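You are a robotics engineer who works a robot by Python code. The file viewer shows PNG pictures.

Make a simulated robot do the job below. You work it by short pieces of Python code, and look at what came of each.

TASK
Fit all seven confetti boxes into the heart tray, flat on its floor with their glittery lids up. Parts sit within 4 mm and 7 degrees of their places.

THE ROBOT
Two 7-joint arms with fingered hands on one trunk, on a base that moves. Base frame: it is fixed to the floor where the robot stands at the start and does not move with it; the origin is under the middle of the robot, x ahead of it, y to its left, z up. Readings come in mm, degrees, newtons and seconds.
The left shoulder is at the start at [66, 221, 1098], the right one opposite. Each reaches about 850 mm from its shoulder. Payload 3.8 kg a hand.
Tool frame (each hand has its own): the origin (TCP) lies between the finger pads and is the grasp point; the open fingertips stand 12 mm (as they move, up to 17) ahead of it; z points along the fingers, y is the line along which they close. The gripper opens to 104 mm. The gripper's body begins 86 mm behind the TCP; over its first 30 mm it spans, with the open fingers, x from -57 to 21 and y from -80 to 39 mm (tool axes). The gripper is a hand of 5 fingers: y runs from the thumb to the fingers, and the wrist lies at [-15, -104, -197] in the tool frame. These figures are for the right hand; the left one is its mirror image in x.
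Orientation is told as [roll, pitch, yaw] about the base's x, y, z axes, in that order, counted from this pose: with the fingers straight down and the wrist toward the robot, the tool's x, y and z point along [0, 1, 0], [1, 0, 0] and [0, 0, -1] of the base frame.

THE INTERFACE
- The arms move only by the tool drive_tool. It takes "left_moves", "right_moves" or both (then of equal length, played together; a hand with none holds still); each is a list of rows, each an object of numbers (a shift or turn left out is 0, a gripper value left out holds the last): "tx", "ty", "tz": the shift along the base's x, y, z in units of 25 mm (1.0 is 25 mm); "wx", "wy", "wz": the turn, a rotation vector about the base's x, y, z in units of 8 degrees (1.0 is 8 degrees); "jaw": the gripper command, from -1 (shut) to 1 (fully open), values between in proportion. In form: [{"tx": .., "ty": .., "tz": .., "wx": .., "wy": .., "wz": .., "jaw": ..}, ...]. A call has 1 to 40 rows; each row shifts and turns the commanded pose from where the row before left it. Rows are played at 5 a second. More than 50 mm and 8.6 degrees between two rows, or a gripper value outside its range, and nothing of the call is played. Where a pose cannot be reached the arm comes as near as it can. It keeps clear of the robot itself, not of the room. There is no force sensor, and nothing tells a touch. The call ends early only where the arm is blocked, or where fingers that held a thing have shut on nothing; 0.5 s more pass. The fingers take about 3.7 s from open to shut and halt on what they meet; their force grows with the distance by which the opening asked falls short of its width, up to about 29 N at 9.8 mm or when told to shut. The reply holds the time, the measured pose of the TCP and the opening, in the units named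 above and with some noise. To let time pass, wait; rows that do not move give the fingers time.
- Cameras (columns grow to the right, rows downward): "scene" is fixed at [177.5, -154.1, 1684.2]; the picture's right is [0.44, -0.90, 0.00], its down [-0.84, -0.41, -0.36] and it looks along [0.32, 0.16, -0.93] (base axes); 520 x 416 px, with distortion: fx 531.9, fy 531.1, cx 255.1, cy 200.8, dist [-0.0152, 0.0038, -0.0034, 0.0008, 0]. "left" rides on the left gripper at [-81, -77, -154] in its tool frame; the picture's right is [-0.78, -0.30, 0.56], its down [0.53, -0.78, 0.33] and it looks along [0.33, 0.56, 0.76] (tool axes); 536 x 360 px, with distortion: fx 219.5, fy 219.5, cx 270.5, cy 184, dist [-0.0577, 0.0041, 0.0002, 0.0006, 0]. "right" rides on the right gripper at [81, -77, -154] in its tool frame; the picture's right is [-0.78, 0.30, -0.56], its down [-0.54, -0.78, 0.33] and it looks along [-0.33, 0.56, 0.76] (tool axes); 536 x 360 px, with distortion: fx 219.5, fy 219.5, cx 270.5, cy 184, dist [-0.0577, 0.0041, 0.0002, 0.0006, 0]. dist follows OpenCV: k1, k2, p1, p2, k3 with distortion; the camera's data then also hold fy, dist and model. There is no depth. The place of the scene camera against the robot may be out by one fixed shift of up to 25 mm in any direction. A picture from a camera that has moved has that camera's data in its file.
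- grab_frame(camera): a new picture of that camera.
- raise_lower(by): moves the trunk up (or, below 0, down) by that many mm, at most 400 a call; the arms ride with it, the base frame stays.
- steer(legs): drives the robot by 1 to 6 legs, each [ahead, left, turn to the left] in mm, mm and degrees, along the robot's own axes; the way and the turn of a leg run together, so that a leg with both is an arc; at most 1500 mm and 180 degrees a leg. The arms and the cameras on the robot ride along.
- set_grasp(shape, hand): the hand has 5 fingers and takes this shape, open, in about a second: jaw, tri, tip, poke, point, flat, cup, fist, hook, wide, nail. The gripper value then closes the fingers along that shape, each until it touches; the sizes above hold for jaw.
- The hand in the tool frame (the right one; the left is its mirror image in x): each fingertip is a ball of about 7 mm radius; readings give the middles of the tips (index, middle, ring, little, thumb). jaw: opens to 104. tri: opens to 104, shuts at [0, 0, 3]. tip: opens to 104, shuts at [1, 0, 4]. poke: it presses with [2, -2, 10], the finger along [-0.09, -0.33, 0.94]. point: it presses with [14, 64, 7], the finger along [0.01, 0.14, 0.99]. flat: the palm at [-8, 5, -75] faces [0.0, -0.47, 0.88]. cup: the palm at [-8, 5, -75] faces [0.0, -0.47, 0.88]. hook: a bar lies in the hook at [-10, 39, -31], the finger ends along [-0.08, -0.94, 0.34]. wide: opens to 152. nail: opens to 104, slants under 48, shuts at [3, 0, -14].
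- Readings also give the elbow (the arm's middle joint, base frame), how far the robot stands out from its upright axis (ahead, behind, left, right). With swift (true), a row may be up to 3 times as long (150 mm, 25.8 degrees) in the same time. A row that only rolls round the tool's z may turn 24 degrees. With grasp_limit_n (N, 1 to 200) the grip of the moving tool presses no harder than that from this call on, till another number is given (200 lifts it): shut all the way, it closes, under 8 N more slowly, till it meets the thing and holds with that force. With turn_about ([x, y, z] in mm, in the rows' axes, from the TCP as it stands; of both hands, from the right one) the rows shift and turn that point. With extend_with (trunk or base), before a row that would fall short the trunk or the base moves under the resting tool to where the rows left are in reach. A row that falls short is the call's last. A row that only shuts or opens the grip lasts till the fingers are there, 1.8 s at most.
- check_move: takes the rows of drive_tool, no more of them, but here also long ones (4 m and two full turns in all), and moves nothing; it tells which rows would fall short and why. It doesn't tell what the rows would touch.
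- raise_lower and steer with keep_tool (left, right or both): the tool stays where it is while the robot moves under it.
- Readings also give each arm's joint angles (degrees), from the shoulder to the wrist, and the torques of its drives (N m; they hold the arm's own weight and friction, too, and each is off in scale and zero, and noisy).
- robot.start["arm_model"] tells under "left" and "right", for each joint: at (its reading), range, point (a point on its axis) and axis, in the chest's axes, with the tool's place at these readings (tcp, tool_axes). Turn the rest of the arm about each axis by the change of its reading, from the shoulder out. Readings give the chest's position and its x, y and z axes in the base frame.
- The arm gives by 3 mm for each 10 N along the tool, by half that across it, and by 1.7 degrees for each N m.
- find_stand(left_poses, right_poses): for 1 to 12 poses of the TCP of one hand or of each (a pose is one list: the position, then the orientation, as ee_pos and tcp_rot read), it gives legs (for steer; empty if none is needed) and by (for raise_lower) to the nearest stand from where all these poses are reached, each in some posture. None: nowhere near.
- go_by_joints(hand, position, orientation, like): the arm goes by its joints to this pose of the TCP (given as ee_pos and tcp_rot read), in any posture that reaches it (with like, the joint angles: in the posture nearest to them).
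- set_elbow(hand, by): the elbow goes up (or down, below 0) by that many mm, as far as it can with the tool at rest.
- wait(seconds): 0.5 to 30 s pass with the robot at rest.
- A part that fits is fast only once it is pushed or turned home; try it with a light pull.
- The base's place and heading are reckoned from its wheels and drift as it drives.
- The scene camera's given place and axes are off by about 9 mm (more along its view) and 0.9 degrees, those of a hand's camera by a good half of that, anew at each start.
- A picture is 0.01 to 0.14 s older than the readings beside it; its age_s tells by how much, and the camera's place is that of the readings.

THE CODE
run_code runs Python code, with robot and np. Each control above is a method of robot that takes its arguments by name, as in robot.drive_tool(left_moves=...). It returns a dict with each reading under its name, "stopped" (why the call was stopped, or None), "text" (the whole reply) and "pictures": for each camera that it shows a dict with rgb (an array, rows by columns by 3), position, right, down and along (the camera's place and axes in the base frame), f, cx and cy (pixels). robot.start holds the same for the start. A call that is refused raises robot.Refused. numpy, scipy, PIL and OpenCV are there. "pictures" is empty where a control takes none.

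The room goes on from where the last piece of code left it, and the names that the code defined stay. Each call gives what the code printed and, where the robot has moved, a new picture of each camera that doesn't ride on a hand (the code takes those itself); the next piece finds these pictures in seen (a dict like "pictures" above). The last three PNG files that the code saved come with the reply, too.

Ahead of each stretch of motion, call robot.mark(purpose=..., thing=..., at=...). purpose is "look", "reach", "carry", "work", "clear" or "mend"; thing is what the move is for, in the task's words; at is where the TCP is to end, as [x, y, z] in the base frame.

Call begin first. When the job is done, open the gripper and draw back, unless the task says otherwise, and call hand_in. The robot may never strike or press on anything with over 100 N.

Request:
begin()

```text
The code runs in /workdir/runs/start0.
time_s: 0.0
left_ee_pos: [575.4, 186.3, 1041.1]
left_tcp_rot: [0.1, -0.1, 0.0]
left_gripper_width: 103.8
left_shape: jaw
left_fingertips: [[-5.7, 58.0, 3.4], [10.5, 58.6, 4.6], [28.3, 60.4, -0.2], [42.7, 57.2, -19.1], [-0.3, -59.3, 1.8]]
left_joint angles: [69.2, 22.1, -19.8, 104.2, 29.9, -114.9, 26.0]
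left_joint torques: [22.58, 1.72, 4.38, 2.83, -0.33, 0.78, -0.17]
left_elbow: [315.6, 322.8, 975.9]
right_ee_pos: [438.8, -226.3, 1093.4]
right_tcp_rot: [-0.1, 0.0, -0.1]
right_gripper_width: 103.5
right_shape: jaw
right_fingertips: [[6.3, 58.4, 3.3], [-10.6, 59.1, 4.1], [-28.7, 58.8, 0.3], [-42.5, 57.3, -19.7], [0.1, -59.6, 1.7]]
right_joint angles: [79.5, 55.0, -25.6, 126.9, 71.1, -115.2, 49.7]
right_joint torques: [9.71, 2.63, 5.21, -0.43, -0.46, 0.51, 0.05]
right_elbow: [241.2, -452.3, 1058.7]
trunk travel left (down, up): [-181.0, 275.0]
robot x, y, heading: [-1.5, -1.7, -0.0]
stands out: [652.0, 316.0, 393.0, 533.0]
chest position: [26.7, -1.0, 1107.2]
chest axes: [[0.9803, 0.0, -0.1974], [0.0, 1.0, 0.0], [0.1974, 0.0, 0.9803]]
at 0 s; pictures: scene
```

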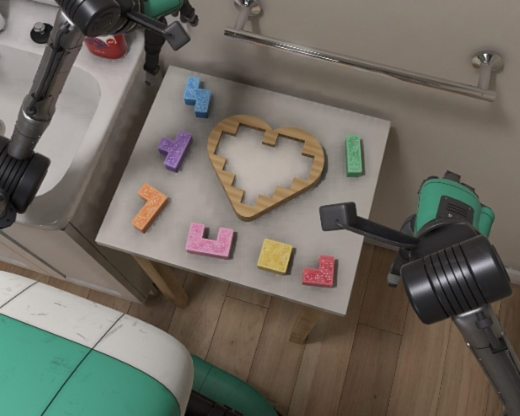

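```python
from PIL import Image
import cv2, json
print(robot.start.keys())
p=robot.start['pictures']['scene']
print({k:v for k,v in p.items() if k!='rgb'})
def save(img,name,s=1):
    im=Image.fromarray(img)
    if s!=1: im=im.resize((int(im.width*s),int(im.height*s)),Image.LANCZOS)
    im.save(name)
fr=[robot.grab_frame(camera='scene')['pictures']['scene'] for i in range(8)]
S0=np.mean([f['rgb'].astype(float) for f in fr],0)
save(S0.astype(np.uint8)[50:330,80:410],'s.png',4)
L0=robot.grab_frame(camera='left')['pictures']['left']
R0=robot.grab_frame(camera='right')['pictures']['right']
save(L0['rgb'],'l.png',2);save(R0['rgb'],'r.png',2)
print({k:v for k,v in R0.items() if k!='rgb'})
print(robot.start['arm_model'])
```

```text
dict_keys(['stopped', 'text', 'time_s', 'left_ee_pos', 'left_tcp_rot', 'left_gripper_width', 'left_shape', 'left_fingertips', 'left_joint angles', 'left_joint torques', 'left_elbow', 'right_ee_pos', 'right_tcp_rot', 'right_gripper_width', 'right_shape', 'right_fingertips', 'right_joint angles', 'right_joint torques', 'right_elbow', 'trunk travel left (down, up)', 'robot x, y, heading', 'stands out', 'chest position', 'chest axes', 'pictures', 'arm_model'])
{'position': array([ 177.5, -154.1, 1684.2]), 'right': array([ 0.4367, -0.8996,  0.    ]), 'down': array([-0.8392, -0.4074, -0.3601]), 'along': array([ 0.3239,  0.1573, -0.9329]), 'f': 531.9, 'cx': 255.1, 'cy': 200.8, 'fy': 531.1, 'dist': array([-0.0152,  0.0038, -0.0034,  0.0008,  0.    ]), 'model': 'radial', 'age_s': 0.037}
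{'position': array([ 362.7, -144.8, 1248.1]), 'right': array([ 0.2974, -0.7753,  0.5572]), 'down': array([-0.7761, -0.5363, -0.332 ]), 'along': array([ 0.5562, -0.3337, -0.7611]), 'f': 219.5, 'cx': 270.5, 'cy': 184.0, 'fy': 219.5, 'dist': array([-0.0577,  0.0041,  0.0002,  0.0006,  0.    ]), 'model': 'radial', 'age_s': 0.036}
{'left': {'at': [69.24, 22.1, -19.84, 104.17, 29.85, -114.9, 25.95], 'range': [[-66.0, 170.0], [-23.0, 147.0], [-147.0, 147.0], [2.0, 144.0], [-164.0, 164.0], [-115.0, 115.0], [-172.0, 172.0]], 'point': [[39.6, 152.1, 0.2], [39.6, 221.1, 0.2], [115.5, 254.1, -28.6], [306.0, 321.7, -71.0], [358.0, 288.5, 19.0], [408.5, 200.0, 217.4], [449.7, 200.0, 180.8]], 'axis': [[0.0, -1.0, 0.0], [0.3542, 0.0, 0.9352], [-0.8665, -0.3761, 0.3282], [0.2107, -0.8716, -0.4427], [-0.2267, 0.3969, -0.8894], [-0.2906, -0.8992, -0.3272], [-0.7477, 0.0, 0.6641]], 'slides': [False, False, False, False, False, False, False], 'tcp': [549.9, 185.0, 44.6], 'tool_axes': [[0.0, 1.0, -0.0001], [0.9803, 0.0, 0.1975], [0.1975, -0.0001, -0.9803]]}, 'right': {'at': [79.49, 55.03, -25.61, 126.94, 71.05, -115.17, 49.69], 'range': [[-66.0, 170.0], [-23.0, 147.0], [-147.0, 147.0], [2.0, 144.0], [-164.0, 164.0], [-115.0, 115.0], [-172.0, 172.0]], 'point': [[39.6, -152.0, 0.2], [39.6, -221.1, 0.2], [89.0, -292.9, -8.9], [219.3, -453.0, -5.9], [249.2, -395.5, 81.8], [265.0, -241.6, 242.3], [306.1, -241.5, 205.8]], 'axis': [[0.0, -1.0, 0.0], [-0.1821, 0.0, -0.9833], [0.5635, -0.8195, -0.1043], [-0.648, -0.5168, 0.5595], [0.0709, 0.6905, 0.7199], [0.5069, -0.6465, 0.5702], [0.7474, 0.0001, -0.6644]], 'slides': [False, False, False, False, False, False, False], 'tcp': [406.3, -226.6, 69.5], 'tool_axes': [[-0.0004, 1.0, -0.0004], [0.9804, 0.0005, 0.1971], [0.1971, -0.0003, -0.9804]]}}
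at 0 s; pictures: s.png, l.png, r.png
```

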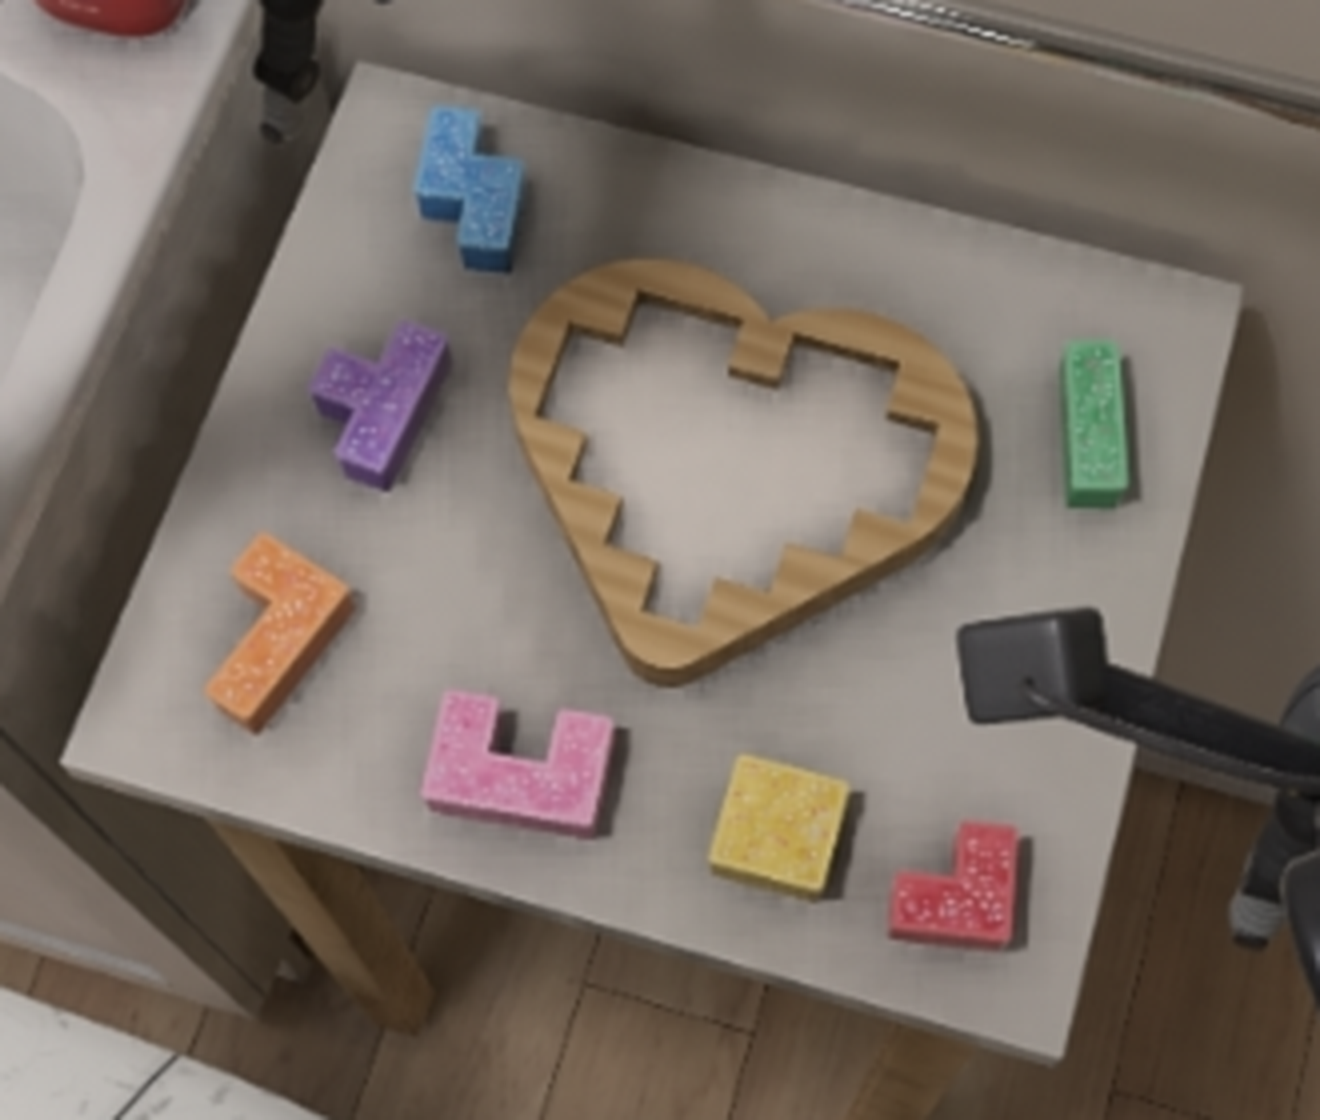

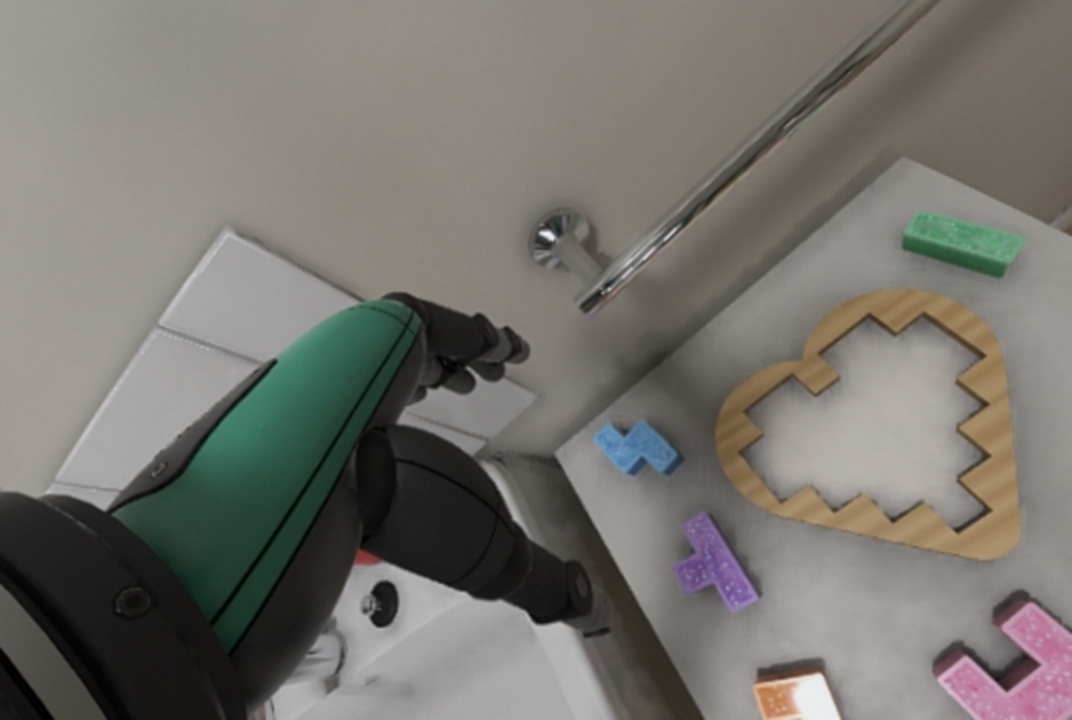

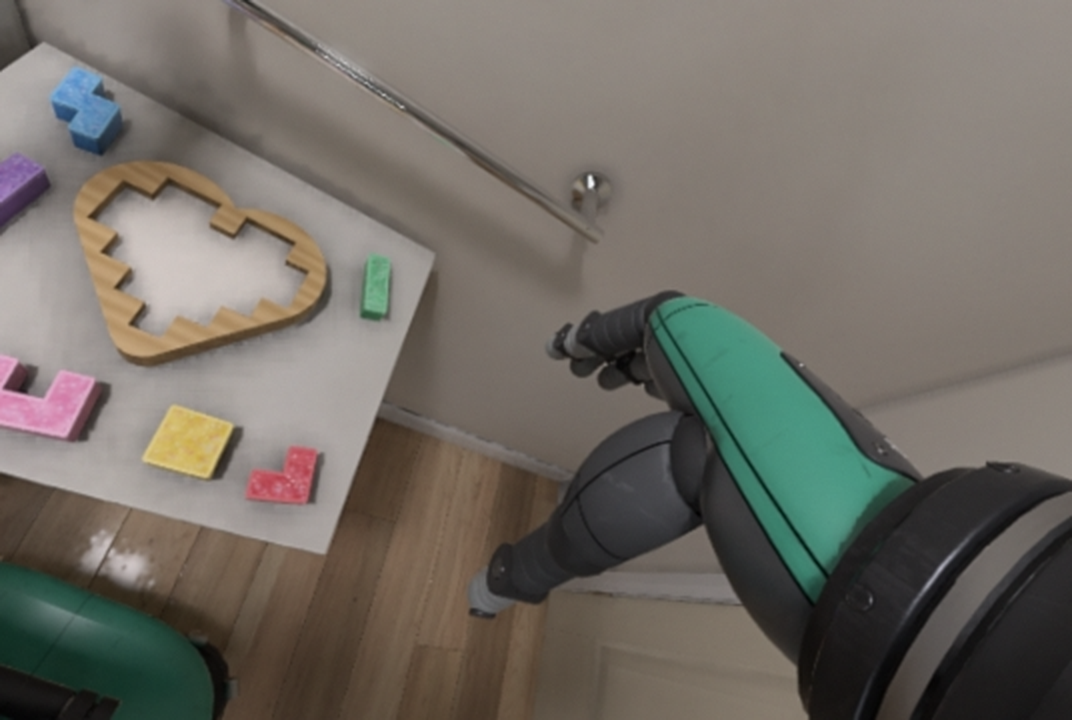

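```python
from scipy.spatial.transform import Rotation as Rot
from scipy.optimize import least_squares
def shot(cam,n=8):
    fs=[robot.grab_frame(camera=cam)['pictures'][cam] for i in range(n)]
    d=dict(fs[-1]); d['rgb']=np.mean([f['rgb'].astype(float) for f in fs],0)
    for k in ['position','right','down','along']:
        d[k]=np.mean([np.array(f[k],float) for f in fs],0)
    M=np.array([d['right'],d['down'],d['along']]); u,s,vt=np.linalg.svd(M); d['R']=u@vt
    d['cam']=cam
    return d
def Kof(c): return np.array([[c['f'],0,c['cx']],[0,c.get('fy',c['f']),c['cy']],[0,0,1.]])
def proj(c,P):
    P=np.atleast_2d(np.array(P,float)); Q=(P-c['position'])@c['R'].T
    x=Q[:,0]/Q[:,2]; y=Q[:,1]/Q[:,2]; k1,k2,p1,p2,k3=c['dist']; r2=x*x+y*y
    d=1+k1*r2+k2*r2*r2+k3*r2**3
    xd=x*d+2*p1*x*y+p2*(r2+2*x*x); yd=y*d+p1*(r2+2*y*y)+2*p2*x*y
    return np.c_[xd*c['f']+c['cx'],yd*c.get('fy',c['f'])+c['cy']]
def ray(c,uv):
    uv=np.array(uv,float).reshape(-1,1,2)
    n=cv2.undistortPointsIter(uv,Kof(c),np.array(c['dist']),None,None,(3,50,1e-9)).reshape(-1,2)
    d=np.c_[n,np.ones(len(n))]@c['R']; return d/np.linalg.norm(d,axis=1)[:,None]
def onz(c,uv,z):
    d=ray(c,uv); t=(z-c['position'][2])/d[:,2]; return c['position']+d*t[:,None]
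def tri(obs):
    A=np.zeros((3,3));b=np.zeros(3)
    for c,uv in obs:
        d=ray(c,uv)[0];M=np.eye(3)-np.outer(d,d);A+=M;b+=M@c['position']
    P=np.linalg.solve(A,b)
    return P,[np.round(proj(c,P)[0]-uv,1) for c,uv in obs]
def zoom(c,x0,y0,x1,y1,s,name,polys=None,ticks=10):
    im=np.clip(c['rgb'],0,255).astype(np.uint8)[y0:y1,x0:x1]
    im=cv2.resize(im,None,fx=s,fy=s,interpolation=cv2.INTER_CUBIC)
    f=lambda u,v:((u-x0+.5)*s-.5,(v-y0+.5)*s-.5)
    if ticks:
      for u in range((x0//ticks+1)*ticks,x1,ticks):
        a=int(f(u,0)[0]);cv2.line(im,(a,0),(a,8),(255,255,0),1);cv2.putText(im,str(u),(a-12,20),0,.4,(255,255,0),1)
      for v in range((y0//ticks+1)*ticks,y1,ticks):
        a=int(f(0,v)[1]);cv2.line(im,(0,a),(8,a),(255,255,0),1);cv2.putText(im,str(v),(10,a+4),0,.4,(255,255,0),1)
    for P in polys or []:
        uv=proj(c,P); q=np.array([f(*a) for a in uv]); 
        cv2.polylines(im,[np.round(q*16).astype(np.int32)],True,(0,255,255),1,cv2.LINE_AA,4)
    Image.fromarray(im).save(name)
S0=shot('scene',12);L0=shot('left',12);R0=shot('right',12)
zoom(S0,195,105,335,230,8,'s.png');zoom(L0,350,135,520,290,7,'l.png');zoom(R0,30,70,170,190,8,'r.png')
```

```text
at 0 s; pictures: s.png, l.png, r.png
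```

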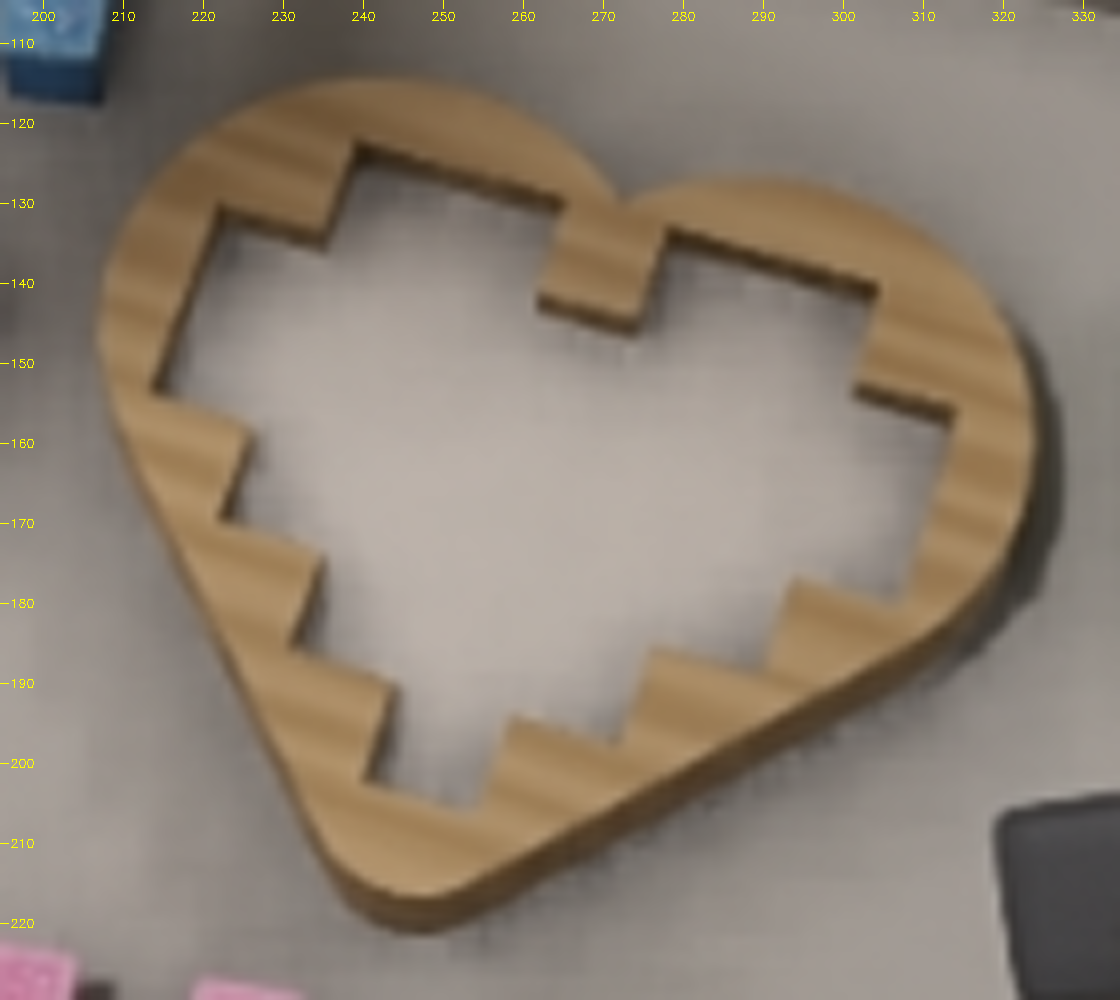

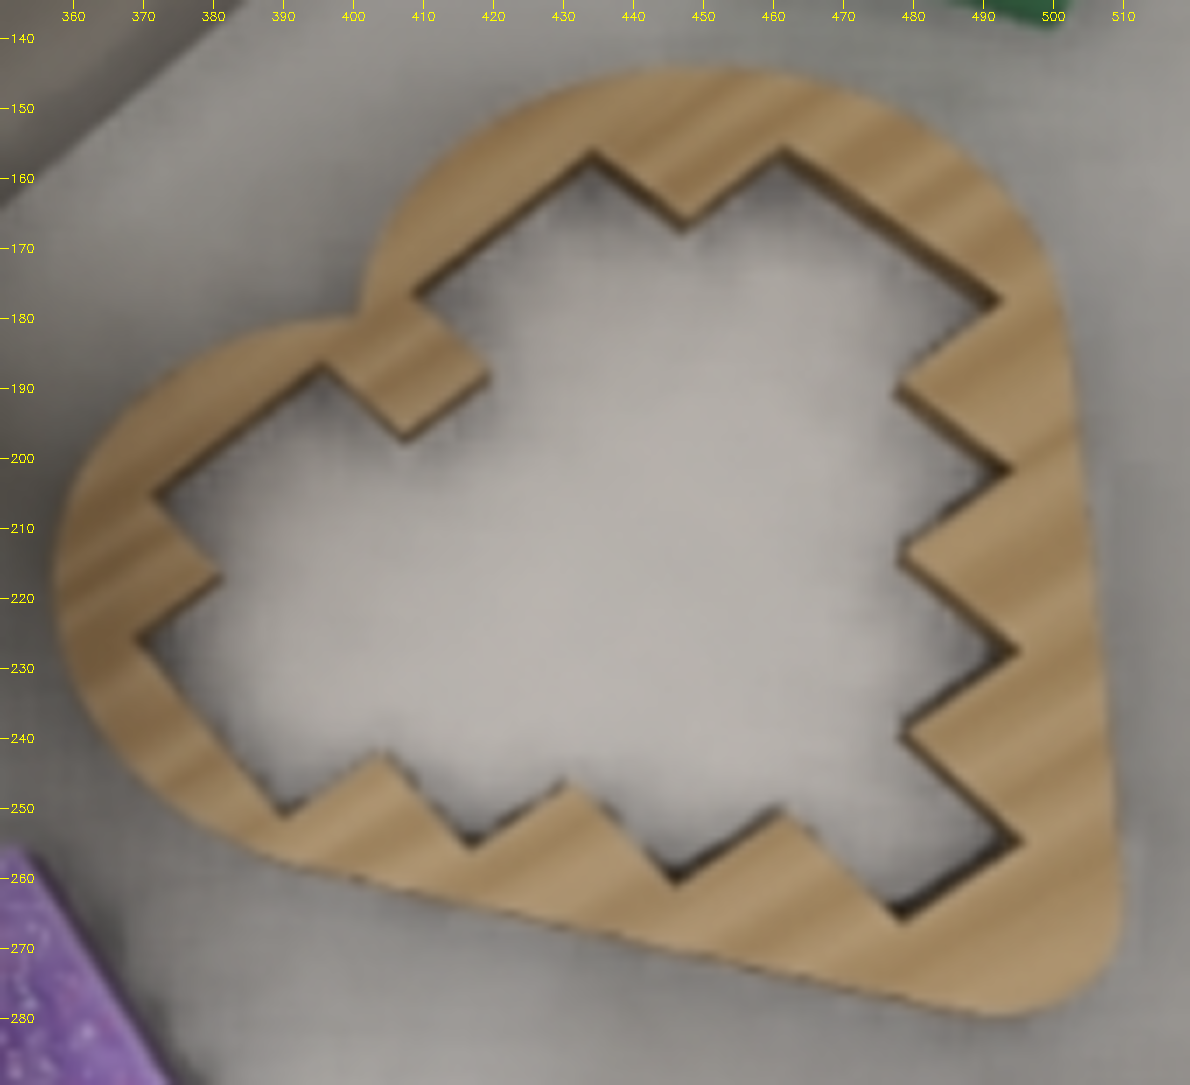

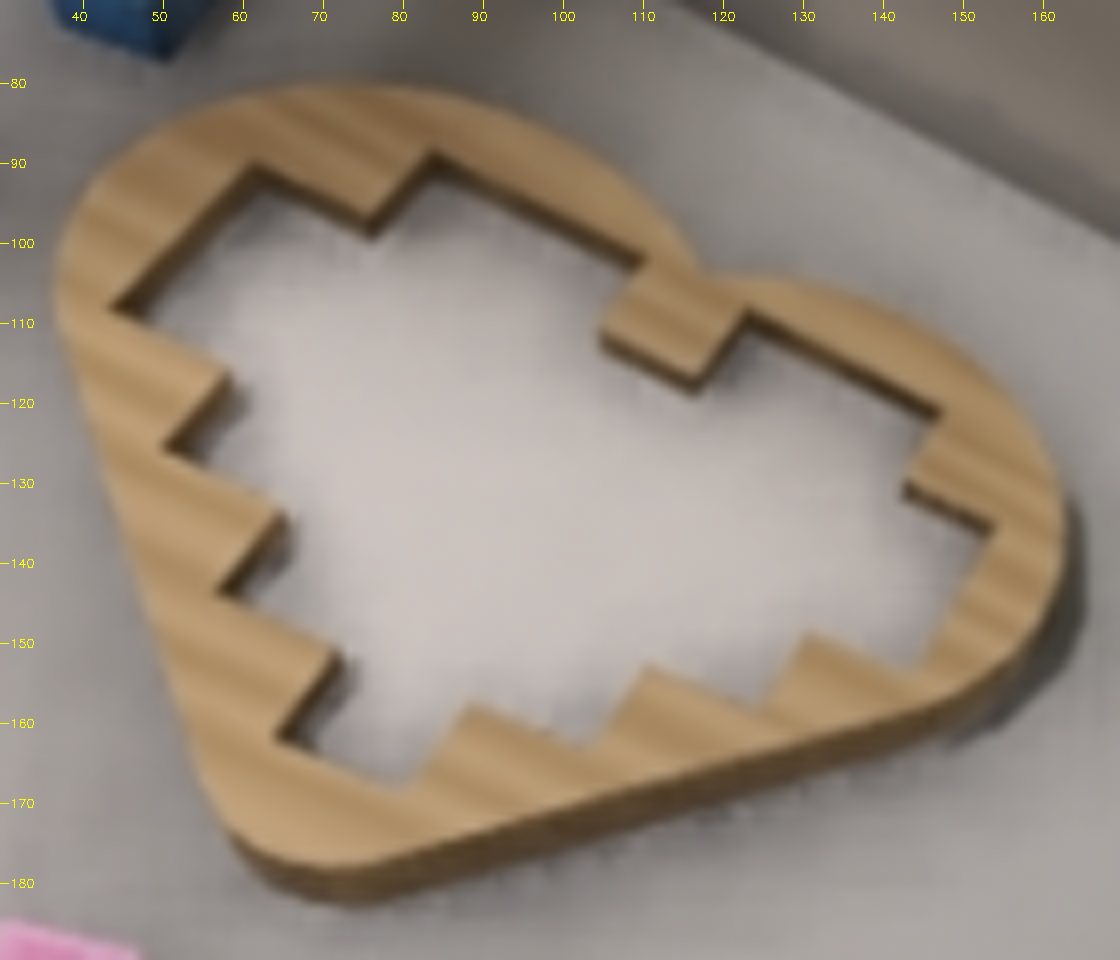

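```python
G=np.array([(1,0),(3,0),(3,1),(4,1),(4,0),(6,0),(6,1),(7,1),(7,3),(6,3),(6,4),(5,4),(5,5),(4,5),(4,6),(3,6),(3,5),(2,5),(2,4),(1,4),(1,3),(0,3),(0,1),(1,1)],float)
def unz(p,x0,y0,s): return (np.array(p,float)+.5)/s-.5+[x0,y0]
tS=unz([(355,140),(566,198),(538,291),(637,319),(667,224),(880,285),(855,380),(959,408),(903,606),(794,577),(764,675),(650,647),(620,746),(512,714),(477,812),(361,780),(391,682),(288,650),(319,553),(217,521),(249,428),(149,393),(217,203),(323,234)],195,105,8)
tL=unz([(149,494),(323,360),(404,433),(489,369),(410,293),(593,148),(684,218),(783,145),(1003,299),(903,386),(1015,469),(905,554),(1021,650),(907,735),(1026,841),(902,924),(782,812),(676,887),(569,783),(471,851),(384,750),(283,820),(133,638),(219,574)],350,135,7)
tR=unz([(432,148),(648,259),(600,329),(692,379),(746,305),(944,411),(905,480),(997,526),(918,671),(810,632),(759,707),(646,664),(592,749),(470,704),(408,790),(273,739),(334,650),(213,594),(279,511),(160,448),(226,371),(108,307),(252,160),(370,222)],30,70,8)
np.set_printoptions(precision=2,suppress=True,linewidth=160)
for i in range(24):
    P,r=tri([(L0,tL[i]),(R0,tR[i])]);P2,r2=tri([(L0,tL[i]),(R0,tR[i]),(S0,tS[i])])
    print(G[i],P,r,P2,r2)
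zoom(S0,125,65,225,240,6,'s.png');zoom(S0,175,210,345,300,7,'s2.png');zoom(S0,325,115,385,190,10,'s3.png')
```

```text
[1. 0.] [633.14 113.52 782.2 ] [array([-0.1, -0.6]), array([-0.5,  0.2])] [632.12 109.15 777.39] [array([ 2.9, -0.7]), array([1.3, 3.4]), array([-3.5, -4.6])]
[3. 0.] [641.15  60.67 782.18] [array([-0.1, -0.5]), array([-0.4,  0.2])] [641.39  56.45 774.79] [array([ 2.5, -0.5]), array([1.6, 3.5]), array([-3.4, -4.6])]
[3. 1.] [616.11  55.76 781.23] [array([-0.1, -0.7]), array([-0.6,  0.3])] [616.35  51.7  773.12] [array([ 2.4, -0.7]), array([1.4, 3.7]), array([-3.3, -4.5])]
[4. 1.] [619.13  32.2  781.15] [array([-0.1, -0.4]), array([-0.3,  0.1])] [620.    27.66 772.1 ] [array([ 2.3, -0.5]), array([2. , 3.6]), array([-3.6, -4.4])]
[4. 0.] [644.15  35.49 784.91] [array([-0.1, -0.6]), array([-0.5,  0.2])] [644.86  31.05 776.53] [array([ 2.4, -0.5]), array([1.5, 3.6]), array([-3.4, -4.6])]
[6. 0.] [652.75 -17.21 782.79] [array([-0.1, -0.3]), array([-0.2,  0.1])] [654.2  -22.12 773.  ] [array([ 2., -0.]), array([1.7, 3.4]), array([-3. , -4.6])]
[6. 1.] [628.06 -21.63 781.13] [array([-0.1, -0.6]), array([-0.4,  0.2])] [629.42 -26.71 770.57] [array([ 1.8, -0.4]), array([1.6, 3.7]), array([-3.1, -4.6])]
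[7. 1.] [630.75 -46.91 782.82] [array([-0.1, -0.6]), array([-0.4,  0.2])] [632.52 -52.42 771.87] [array([ 1.6, -0.3]), array([1.6, 3.6]), array([-3.1, -4.4])]
[7. 3.] [579.63 -55.58 783.82] [array([-0.3, -1.6]), array([-1.1,  0.6])] [580.42 -61.36 771.53] [array([ 1.2, -1.1]), array([1.1, 4.4]), array([-2.9, -4.7])]
[6. 3.] [573.72 -30.05 782.81] [array([-0.3, -1.5]), array([-1. ,  0.5])] [574.61 -35.24 771.76] [array([ 1.4, -1.4]), array([1.3, 4.1]), array([-3.3, -4.2])]
[6. 4.] [548.81 -33.63 784.94] [array([-0.3, -1.4]), array([-1. ,  0.5])] [549.11 -39.11 772.84] [array([ 1.4, -1.2]), array([1.5, 4.5]), array([-3.3, -4.6])]
[5. 4.] [544.05  -7.96 783.28] [array([-0.2, -1.4]), array([-1. ,  0.5])] [544.04 -12.61 772.2 ] [array([ 1.5, -1.2]), array([1.3, 4.3]), array([-3.1, -4.4])]
[5. 5.] [519.06 -12.24 783.28] [array([-0.3, -1.5]), array([-1.2,  0.5])] [518.6  -16.94 771.81] [array([ 1.4, -1.4]), array([1.3, 4.5]), array([-3.1, -4.4])]
[4. 5.] [514.13  13.66 782.1 ] [array([-0.2, -1.5]), array([-1.2,  0.5])] [513.79   9.28 772.04] [array([ 1.7, -1.8]), array([1.4, 4.2]), array([-3.5, -4. ])]
[4. 6.] [489.24   9.58 784.12] [array([-0.3, -1.9]), array([-1.5,  0.6])] [488.28   5.34 773.55] [array([ 1.5, -2. ]), array([1.1, 4.5]), array([-3.3, -4.1])]
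[3. 6.] [484.69  36.33 783.75] [array([-0.2, -1.7]), array([-1.5,  0.5])] [483.56  32.61 773.97] [array([ 1.8, -1.8]), array([1.1, 4.4]), array([-3.2, -4.1])]
[3. 5.] [510.16  41.53 781.48] [array([-0.1, -0.8]), array([-0.7,  0.3])] [509.41  37.81 771.82] [array([ 1.9, -0.9]), array([1.7, 4. ]), array([-3.2, -4.2])]
[2. 5.] [506.16  66.45 783.21] [array([-0.1, -1.3]), array([-1.2,  0.4])] [505.24  62.85 774.29] [array([ 2.2, -1.5]), array([1.4, 4.2]), array([-3.4, -4.2])]
[2. 4.] [532.09  71.87 779.81] [array([-0.1, -0.8]), array([-0.7,  0.2])] [531.52  68.22 771.4 ] [array([ 2.3, -0.9]), array([1.7, 3.9]), array([-3.4, -4.2])]
[1. 4.] [528.31  96.41 783.82] [array([-0.1, -1.2]), array([-1.2,  0.3])] [527.33  92.84 775.81] [array([ 2.7, -1.3]), array([1.3, 4.2]), array([-3.5, -4.6])]
[1. 3.] [553.6  100.59 782.81] [array([-0. , -0.4]), array([-0.4,  0.1])] [552.73  97.07 775.22] [array([ 2.7, -0.3]), array([1.9, 3.8]), array([-3.3, -4.6])]
[0. 3.] [550.49 127.2  783.12] [array([-0.1, -1.2]), array([-1.2,  0.3])] [549.35 123.03 777.25] [array([ 3.2, -1.3]), array([1.3, 3.9]), array([-3.8, -4.7])]
[0. 1.] [602.93 135.67 781.86] [array([-0.1, -0.6]), array([-0.6,  0.2])] [601.6  131.25 777.77] [array([ 3.1, -0.7]), array([1.4, 3.4]), array([-3.6, -4.5])]
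[1. 1.] [607.71 109.89 778.95] [array([-0.1, -0.6]), array([-0.6,  0.2])] [607.05 105.67 773.4 ] [array([ 2.9, -0.8]), array([1.5, 3.4]), array([-3.6, -4.4])]
at 0 s; pictures: s.png, s2.png, s3.png
```

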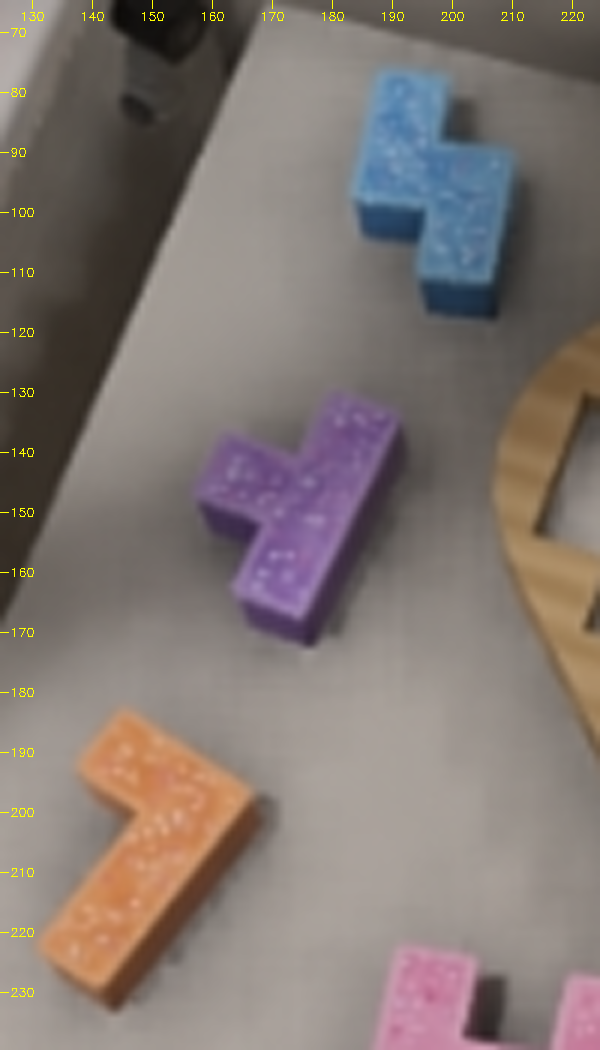

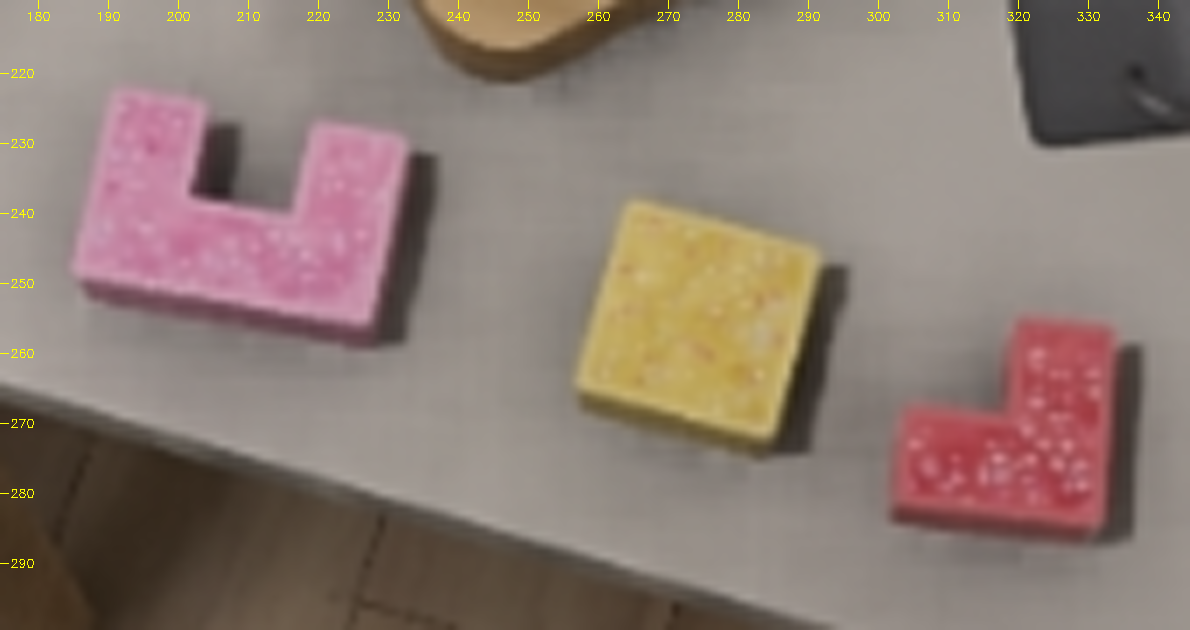

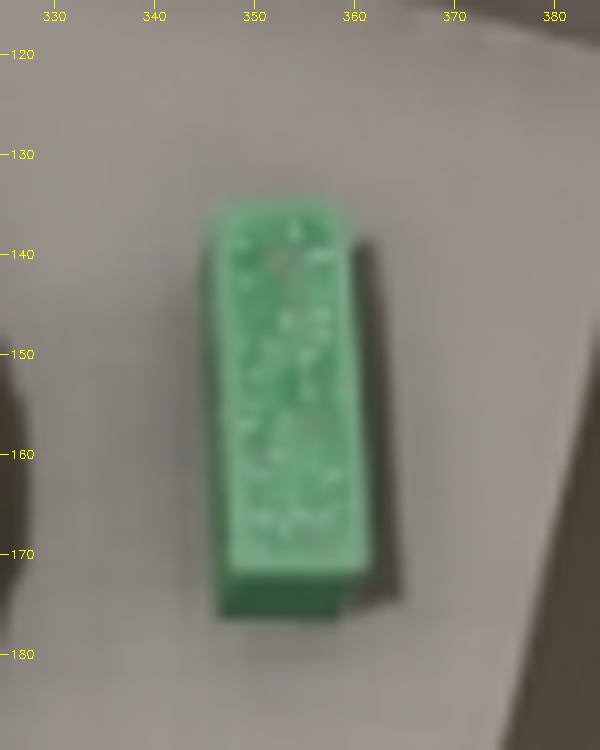

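```python
zoom(L0,285,195,435,360,6,'l.png');zoom(R0,0,115,210,265,6,'r.png');zoom(R0,0,20,80,120,8,'r2.png')
# shapes as seen from above, (col to the right, row downward/toward robot)
SH={'blue':[(0,0),(0,1),(1,1),(1,2)],'purple':[(1,0),(1,1),(1,2),(0,1)],'orange':[(0,0),(1,0),(1,1),(1,2)],
'pink':[(0,0),(0,1),(1,1),(2,1),(2,0)],'yellow':[(0,0),(1,0),(0,1),(1,1)],'red':[(1,0),(1,1),(0,1)],'green':[(0,0),(0,1),(0,2)]}
H={(c,r) for r,cs in enumerate([[1,2,4,5],range(7),range(7),range(1,6),range(2,5),[3]]) for c in cs}
def rotc(cells,k):
    for _ in range(k%4): cells=[(r,-c) for c,r in cells] # ccw seen from above
    return cells
PL={}
for n,s in SH.items():
    PL[n]=[];seenp=set()
    for k in [0,1,-1,2]:
        cs=rotc(s,k)
        for dc in range(-5,12):
            for dr in range(-5,12):
                q=frozenset((c+dc,r+dr) for c,r in cs)
                if q<=H and q not in seenp: seenp.add(q);PL[n].append((k,dc,dr,q))
sols=[]
def rec(rem,names,cur):
    if not names: sols.append(dict(cur));return
    m=min(rem)
    for n in names:
        for p in PL[n]:
            if m in p[3] and p[3]<=rem: rec(rem-p[3],[x for x in names if x!=n],cur+[(n,p)])
rec(frozenset(H),list(SH),[])
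print(len(sols))
LET=dict(blue='S',purple='T',orange='L',pink='U',yellow='O',red='V',green='I')
sols.sort(key=lambda s:sum(abs(p[0])**1.5 for p in s.values()))
for i,s in enumerate(sols[:30]):
    print(i,{n:s[n][0] for n in SH})
    for r in range(6): print(' '.join(next((LET[n] for n in s if (c,r) in s[n][3]),'.') for c in range(7)))
```

```text
1
0 {'blue': 0, 'purple': 1, 'orange': -1, 'pink': 0, 'yellow': 0, 'red': 0, 'green': 1}
. V U . U S .
V V U U U S S
I I I L O O S
. L L L O O .
. . T T T . .
. . . T . . .
at 0 s; pictures: l.png, r.png, r2.png
```

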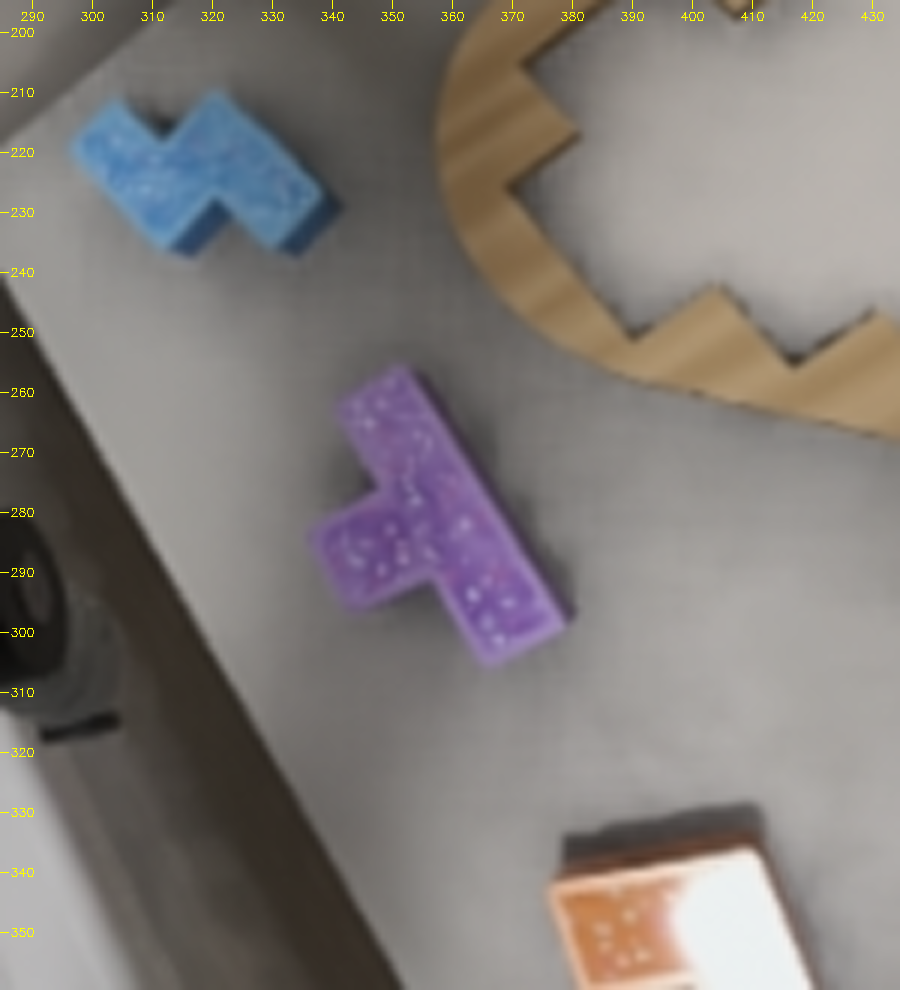

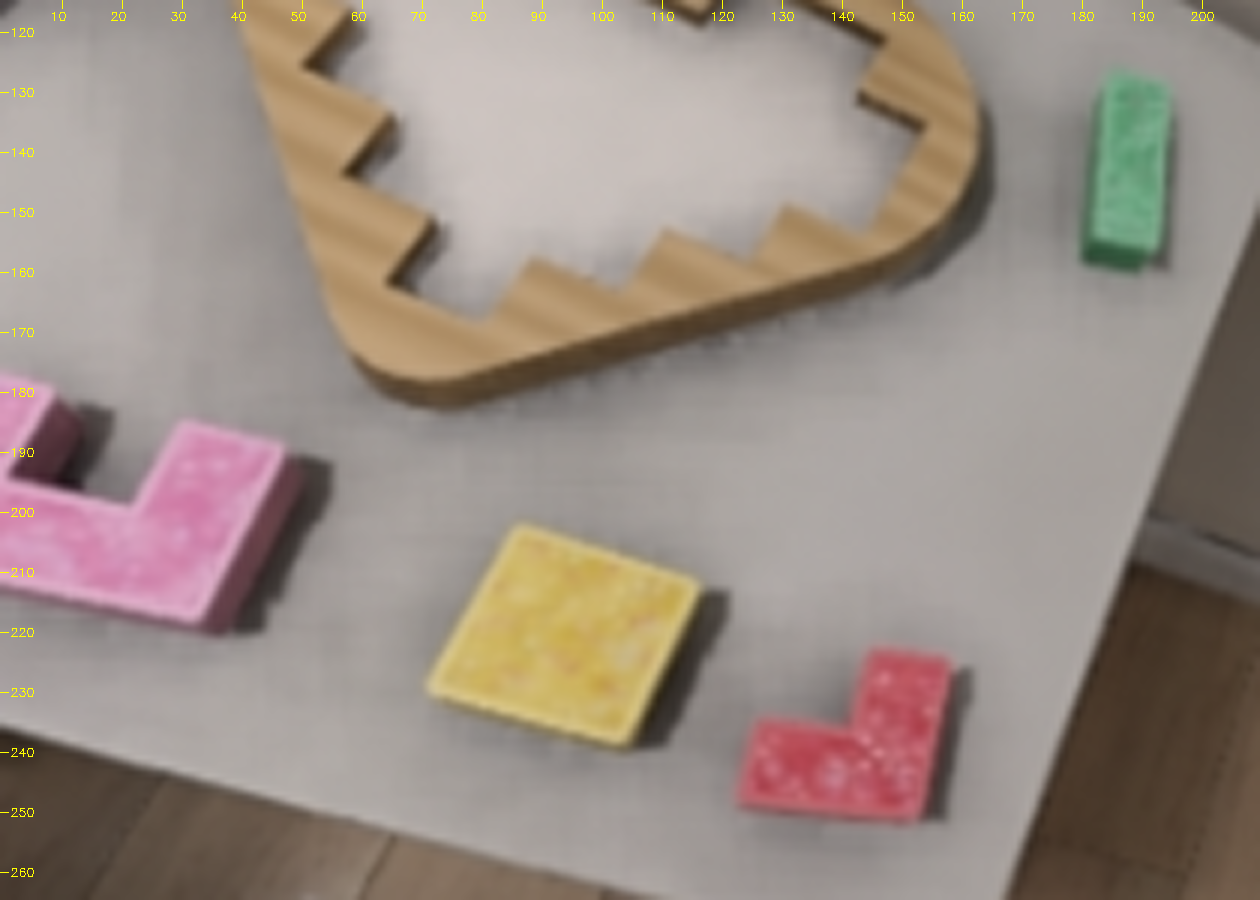

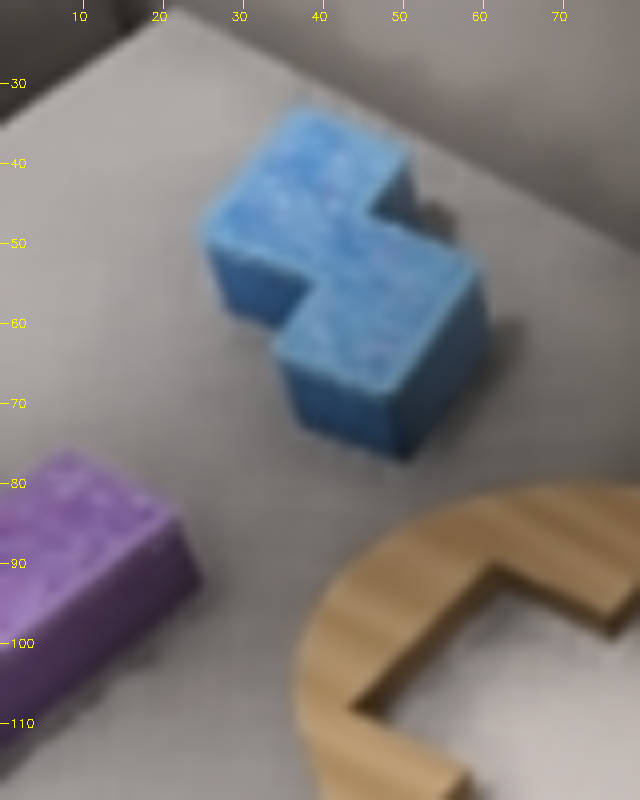

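```python
POLY={'tray':[tuple(map(int,g)) for g in G],
'blue':[(0,0),(1,0),(1,1),(2,1),(2,3),(1,3),(1,2),(0,2)],
'purple':[(1,0),(2,0),(2,3),(1,3),(1,2),(0,2),(0,1),(1,1)],
'orange':[(0,0),(2,0),(2,3),(1,3),(1,1),(0,1)],
'pink':[(0,0),(1,0),(1,1),(2,1),(2,0),(3,0),(3,2),(0,2)],
'yellow':[(0,0),(2,0),(2,2),(0,2)],'red':[(1,0),(2,0),(2,2),(0,2),(0,1),(1,1)],'green':[(0,0),(1,0),(1,3),(0,3)]}
CEN={n:np.mean(np.array(SH[n])+.5,0) for n in SH};CEN['tray']=np.array([3.5,3.])
def loc(n,g,pitch): 
    g=np.atleast_2d(np.array(g,float))-CEN[n]; return np.c_[-g[:,1],-g[:,0]]*pitch
def locpoly(n,pitch,ins):
    g=np.array(POLY[n],float); a=g-np.roll(g,1,0); b=np.roll(g,-1,0)-g
    a/=np.linalg.norm(a,axis=1)[:,None]; b/=np.linalg.norm(b,axis=1)[:,None]
    nn=lambda d:np.c_[-d[:,1],d[:,0]]
    return loc(n,g+(nn(a)+nn(b))*ins/pitch,pitch)
def R2(a): a=np.radians(a);return np.array([[np.cos(a),-np.sin(a)],[np.sin(a),np.cos(a)]])
def wpoly(n,pose,z,pitch,ins):
    q=locpoly(n,pitch,ins)@R2(pose[2]).T+pose[:2]; return np.c_[q,np.full(len(q),z)]
OB=[]
def add(cam,n,zm,top,bot={}):
    for lev,d in (('t',top),('b',bot)):
        for g,p in d.items(): OB.append((cam,n,POLY[n].index(g),lev,unz(p,*zm)))
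def dz(n,l): return dict(zip(POLY[n],l))
for i in range(24):
    OB+= [('scene','tray',i,'t',tS[i]),('left','tray',i,'t',tL[i]),('right','tray',i,'t',tR[i])]
add('scene','blue',(125,65,6),dz('blue',[(374,69),(449,75),(441,141),(516,148),(496,284),(416,278),(428,205),(351,200)]),{(2,3):(497,320),(1,3):(424,314),(0,2):(362,239)})
add('left','blue',(285,195,6),dz('blue',[(68,149),(115,98),(163,141),(215,86),(328,189),(274,251),(217,197),(166,252)]),{(2,3):(344,206),(1,3):(297,259),(0,2):(190,259)})
add('right','blue',(0,20,8),dz('blue',[(303,100),(410,154),(368,211),(480,262),(389,397),(272,350),(318,286),(197,235)]),{(2,3):(405,464),(1,3):(298,423),(2,1):(490,335),(0,2):(227,310)})
add('scene','purple',(125,65,6),dz('purple',[(334,388),(403,413),(303,620),(232,592),(264,522),(194,495),(226,430),(299,456)]),{(2,3):(314,648),(1,3):(247,625),(0,2):(207,528)})
add('left','purple',(285,195,6),dz('purple',[(335,406),(400,363),(567,622),(486,671),(432,578),(352,612),(307,533),(381,488)]))
add('right','purple',(0,20,8),{(1,0):(67,446),(2,0):(182,513)},{(2,0):(204,582)})
add('scene','orange',(125,65,6),dz('orange',[(124,707),(255,793),(101,990),(37,945),(138,812),(76,768)]),{(2,3):(115,1012),(2,0):(264,822)})
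add('left','orange',(285,195,6),{(0,0):(547,884),(2,0):(757,846)})
add('scene','pink',(175,210,7),dz('pink',[(112,87),(207,100),(190,196),(295,213),(313,119),(409,135),(373,328),(72,276)]),{(3,2):(375,347),(0,2):(84,296)})
add('right','pink',(0,115,6),{(1,0):(54,386),(1,1):(8,476),(2,1):(131,506),(2,0):(181,418),(3,0):(287,443),(3,2):(200,623)},{(3,2):(220,634),(3,0):(303,468)})
add('scene','yellow',(175,210,7),dz('yellow',[(627,197),(822,250),(772,440),(573,389)]),{(2,2):(768,456),(0,2):(580,406)})
add('right','yellow',(0,115,6),dz('yellow',[(517,522),(703,582),(628,748),(425,692)]))
add('scene','red',(175,210,7),dz('red',[(1015,316),(1115,324),(1104,522),(892,506),(901,405),(1008,412)]))
add('right','red',(0,115,6),dz('red',[(868,648),(953,656),(919,822),(737,806),(757,717),(851,727)]))
add('scene','green',(325,115,10),dz('green',[(213,203),(347,200),(372,570),(230,574)]),{(0,3):(218,618)})
add('right','green',(0,115,6),dz('green',[(1108,70),(1173,85),(1160,250),(1089,236)]),{(0,3):(1081,262),(1,3):(1143,272)})
def corr(c,e):
    d=dict(c); d['position']=c['position']+np.array(e[:3])@c['R']; d['R']=Rot.from_rotvec(np.radians(e[3:6])).as_matrix()@c['R']; return d
NAMES=list(POLY); C0={'scene':S0,'left':L0,'right':R0}
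def unpack(x):
    return dict(e={k:x[6*i:6*i+6] for i,k in enumerate(C0)},pose={n:x[18+3*i:21+3*i] for i,n in enumerate(NAMES)},pitch=x[42],ins=x[43],tins=x[44],zrim=x[45],ztop=x[46],ztab=x[47])
def res(x):
    m=unpack(x);cs={k:corr(C0[k],m['e'][k]) for k in C0};r=[]
    W={(n,l):wpoly(n,m['pose'][n],m['zrim'] if n=='tray' else (m['ztop'] if l=='t' else m['ztab']),m['pitch'],m['tins'] if n=='tray' else m['ins']) for n in NAMES for l in 'tb'}
    for cam,n,i,l,uv in OB: r+=list((proj(cs[cam],W[n,l][i])[0]-uv)/.35)
    r+=list(m['e']['scene']/[12,12,15,.6,.6,.6])+list(m['e']['left']/[3,3,3,.3,.3,.3])+list(m['e']['right']/[3,3,3,.3,.3,.3])
    return np.array(r)
x0=np.r_[np.zeros(18),[565,35,9],[650,200,15],[530,190,0],[410,180,-10],[420,50,15],[440,-70,10],[450,-170,20],[650,-110,25],26,1,0,782,795,770]
s=least_squares(res,x0,loss='soft_l1');M=unpack(s.x);print(M,np.std(s.fun))
print(unpack(np.sqrt(np.diag(np.linalg.inv(s.jac.T@s.jac)))))
CS={k:corr(C0[k],M['e'][k]) for k in C0}
# surroundings
print('table',onz(CS['scene'],[(169,65),(390,121),(345,314),(95,241)],M['ztab']))
print('rail R end',tri([(CS['scene'],(494,96)),(CS['right'],(300,118))]),'rail L end',tri([(CS['scene'],(225,32)),(CS['left'],(292,153))]))
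print('mount R',tri([(CS['scene'],(487,62)),(CS['right'],(295,94))]),'mount L',tri([(CS['scene'],(248,5)),(CS['left'],(280,119))]))
```

```text
{'e': {'scene': array([ -0.45, -12.83,   7.02,  -0.09,   0.39,   0.36]), 'left': array([ 0.56, -2.19,  1.62,  0.12, -0.71,  0.37]), 'right': array([-0.78,  1.53, -3.41, -0.03, -0.26, -0.12])}, 'pose': {'tray': array([562.13,  31.75,   9.11]), 'blue': array([650.42, 211.96,  19.52]), 'purple': array([529.1 , 193.62,   5.14]), 'orange': array([407.23, 178.95,  -7.52]), 'pink': array([397.02,  50.11,  16.67]), 'yellow': array([423.86, -65.14,  11.12]), 'red': array([ 432.6 , -148.47,   20.55]), 'green': array([ 666.62, -112.31,   25.81])}, 'pitch': np.float64(25.648417892108537), 'ins': np.float64(0.5324932392190922), 'tins': np.float64(-0.7419162512092996), 'zrim': np.float64(791.5052450885083), 'ztop': np.float64(788.2567311549869), 'ztab': np.float64(765.1147500911783)} 0.9437301154324259
{'e': {'scene': array([4.44, 4.28, 8.59, 0.21, 0.25, 0.25]), 'left': array([2.76, 3.08, 3.31, 0.24, 0.31, 0.26]), 'right': array([2.74, 3.12, 3.18, 0.2 , 0.22, 0.22])}, 'pose': {'tray': array([3.84, 3.04, 0.26]), 'blue': array([4.95, 5.04, 0.39]), 'purple': array([3.64, 4.66, 0.41]), 'orange': array([3.22, 4.42, 0.43]), 'pink': array([3.14, 3.06, 0.4 ]), 'yellow': array([3.13, 2.75, 0.46]), 'red': array([3.19, 3.26, 0.53]), 'green': array([5.17, 3.2 , 0.5 ])}, 'pitch': np.float64(0.41240708813923715), 'ins': np.float64(0.07866097822851568), 'tins': np.float64(0.11224141230677574), 'zrim': np.float64(7.711434614689286), 'ztop': np.float64(7.842416168120063), 'ztab': np.float64(8.215557603101754)}
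table [[ 697.02  305.58  765.11]
 [ 774.66 -148.6   765.11]
 [ 388.77 -216.33  765.11]
 [ 309.35  238.16  765.11]]
rail R end (array([ 753.47, -276.46,  974.27]), [array([-0. , -0.1]), array([0., 0.])]) rail L end (array([673.38, 149.7 , 980.31]), [array([-0. , -0.1]), array([0.1, 0.1])])
mount R (array([ 809.88, -245.94,  974.21]), [array([-1. , -0.8]), array([0.5, 0.8])]) mount L (array([745.01, 144.46, 972.15]), [array([-0.1, -0.2]), array([0.3, 0.1])])
at 0 s; pictures: none, as the robot has not moved
```

```python
robot.mark(purpose='reach',thing='pink confetti box',at=[387,47,787])
r=robot.set_grasp(shape='tip',hand='right');print(r['text'])
R1=shot('right',10);S1=shot('scene',8)
zoom(R1,200,110,420,330,5,'r.png');zoom(S1,370,160,520,330,6,'s.png')
print(R1['position'],R0['position'])
fs=[robot.grab_frame(camera='right') for i in range(6)]
print(fs[0].keys())
for f in fs: print(f['pictures']['right']['position'],f['pictures']['right']['along']*100,f.get('right_ee_pos'),f.get('right_tcp_rot'))
```

```text
time_s: 0.9
left_ee_pos: [575.3, 186.3, 1041.2]
left_tcp_rot: [0.1, -0.1, 0.0]
left_gripper_width: 103.8
left_shape: jaw
left_fingertips: [[-5.7, 58.0, 3.4], [10.5, 58.6, 4.6], [28.3, 60.4, -0.2], [42.7, 57.2, -19.1], [-0.3, -59.3, 1.8]]
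left_joint angles: [69.2, 22.1, -19.8, 104.2, 29.9, -114.9, 26.0]
left_joint torques: [21.85, 2.0, 4.83, 1.7, -0.32, 0.85, -0.24]
left_elbow: [315.6, 322.8, 975.9]
right_ee_pos: [438.7, -226.3, 1093.4]
right_tcp_rot: [-0.1, 0.0, -0.1]
right_gripper_width: 103.1
right_shape: tip
right_fingertips: [[1.3, 58.1, 3.1], [-9.4, -3.7, -41.7], [-25.4, -7.9, -49.4], [-35.9, -9.9, -54.7], [0.1, -59.6, 1.7]]
right_joint angles: [79.5, 55.0, -25.6, 127.0, 71.0, -115.2, 49.7]
right_joint torques: [9.78, 2.65, 5.01, -0.48, -0.46, 0.49, 0.03]
right_elbow: [241.2, -452.3, 1058.7]
trunk travel left (down, up): [-181.0, 275.0]
robot x, y, heading: [-1.5, -1.7, -0.0]
stands out: [652.0, 316.0, 393.0, 533.0]
chest position: [26.6, -1.0, 1107.2]
chest axes: [[0.9803, 0.0, -0.1974], [0.0, 1.0, 0.0], [0.1974, 0.0, 0.9803]]
[ 362.6 -144.8 1248.1] [ 362.7 -144.8 1248.1]
dict_keys(['stopped', 'text', 'taken', 'pictures'])
[ 362.6 -144.8 1248.1] [ 55.62 -33.4  -76.1 ] None None
[ 362.6 -144.8 1248.1] [ 55.62 -33.4  -76.1 ] None None
[ 362.6 -144.8 1248.1] [ 55.62 -33.4  -76.1 ] None None
[ 362.6 -144.8 1248.1] [ 55.62 -33.4  -76.1 ] None None
[ 362.6 -144.8 1248.1] [ 55.62 -33.4  -76.1 ] None None
[ 362.6 -144.8 1248.1] [ 55.62 -33.4  -76.1 ] None None
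at 1 s; pictures: scene, r.png, s.png
```

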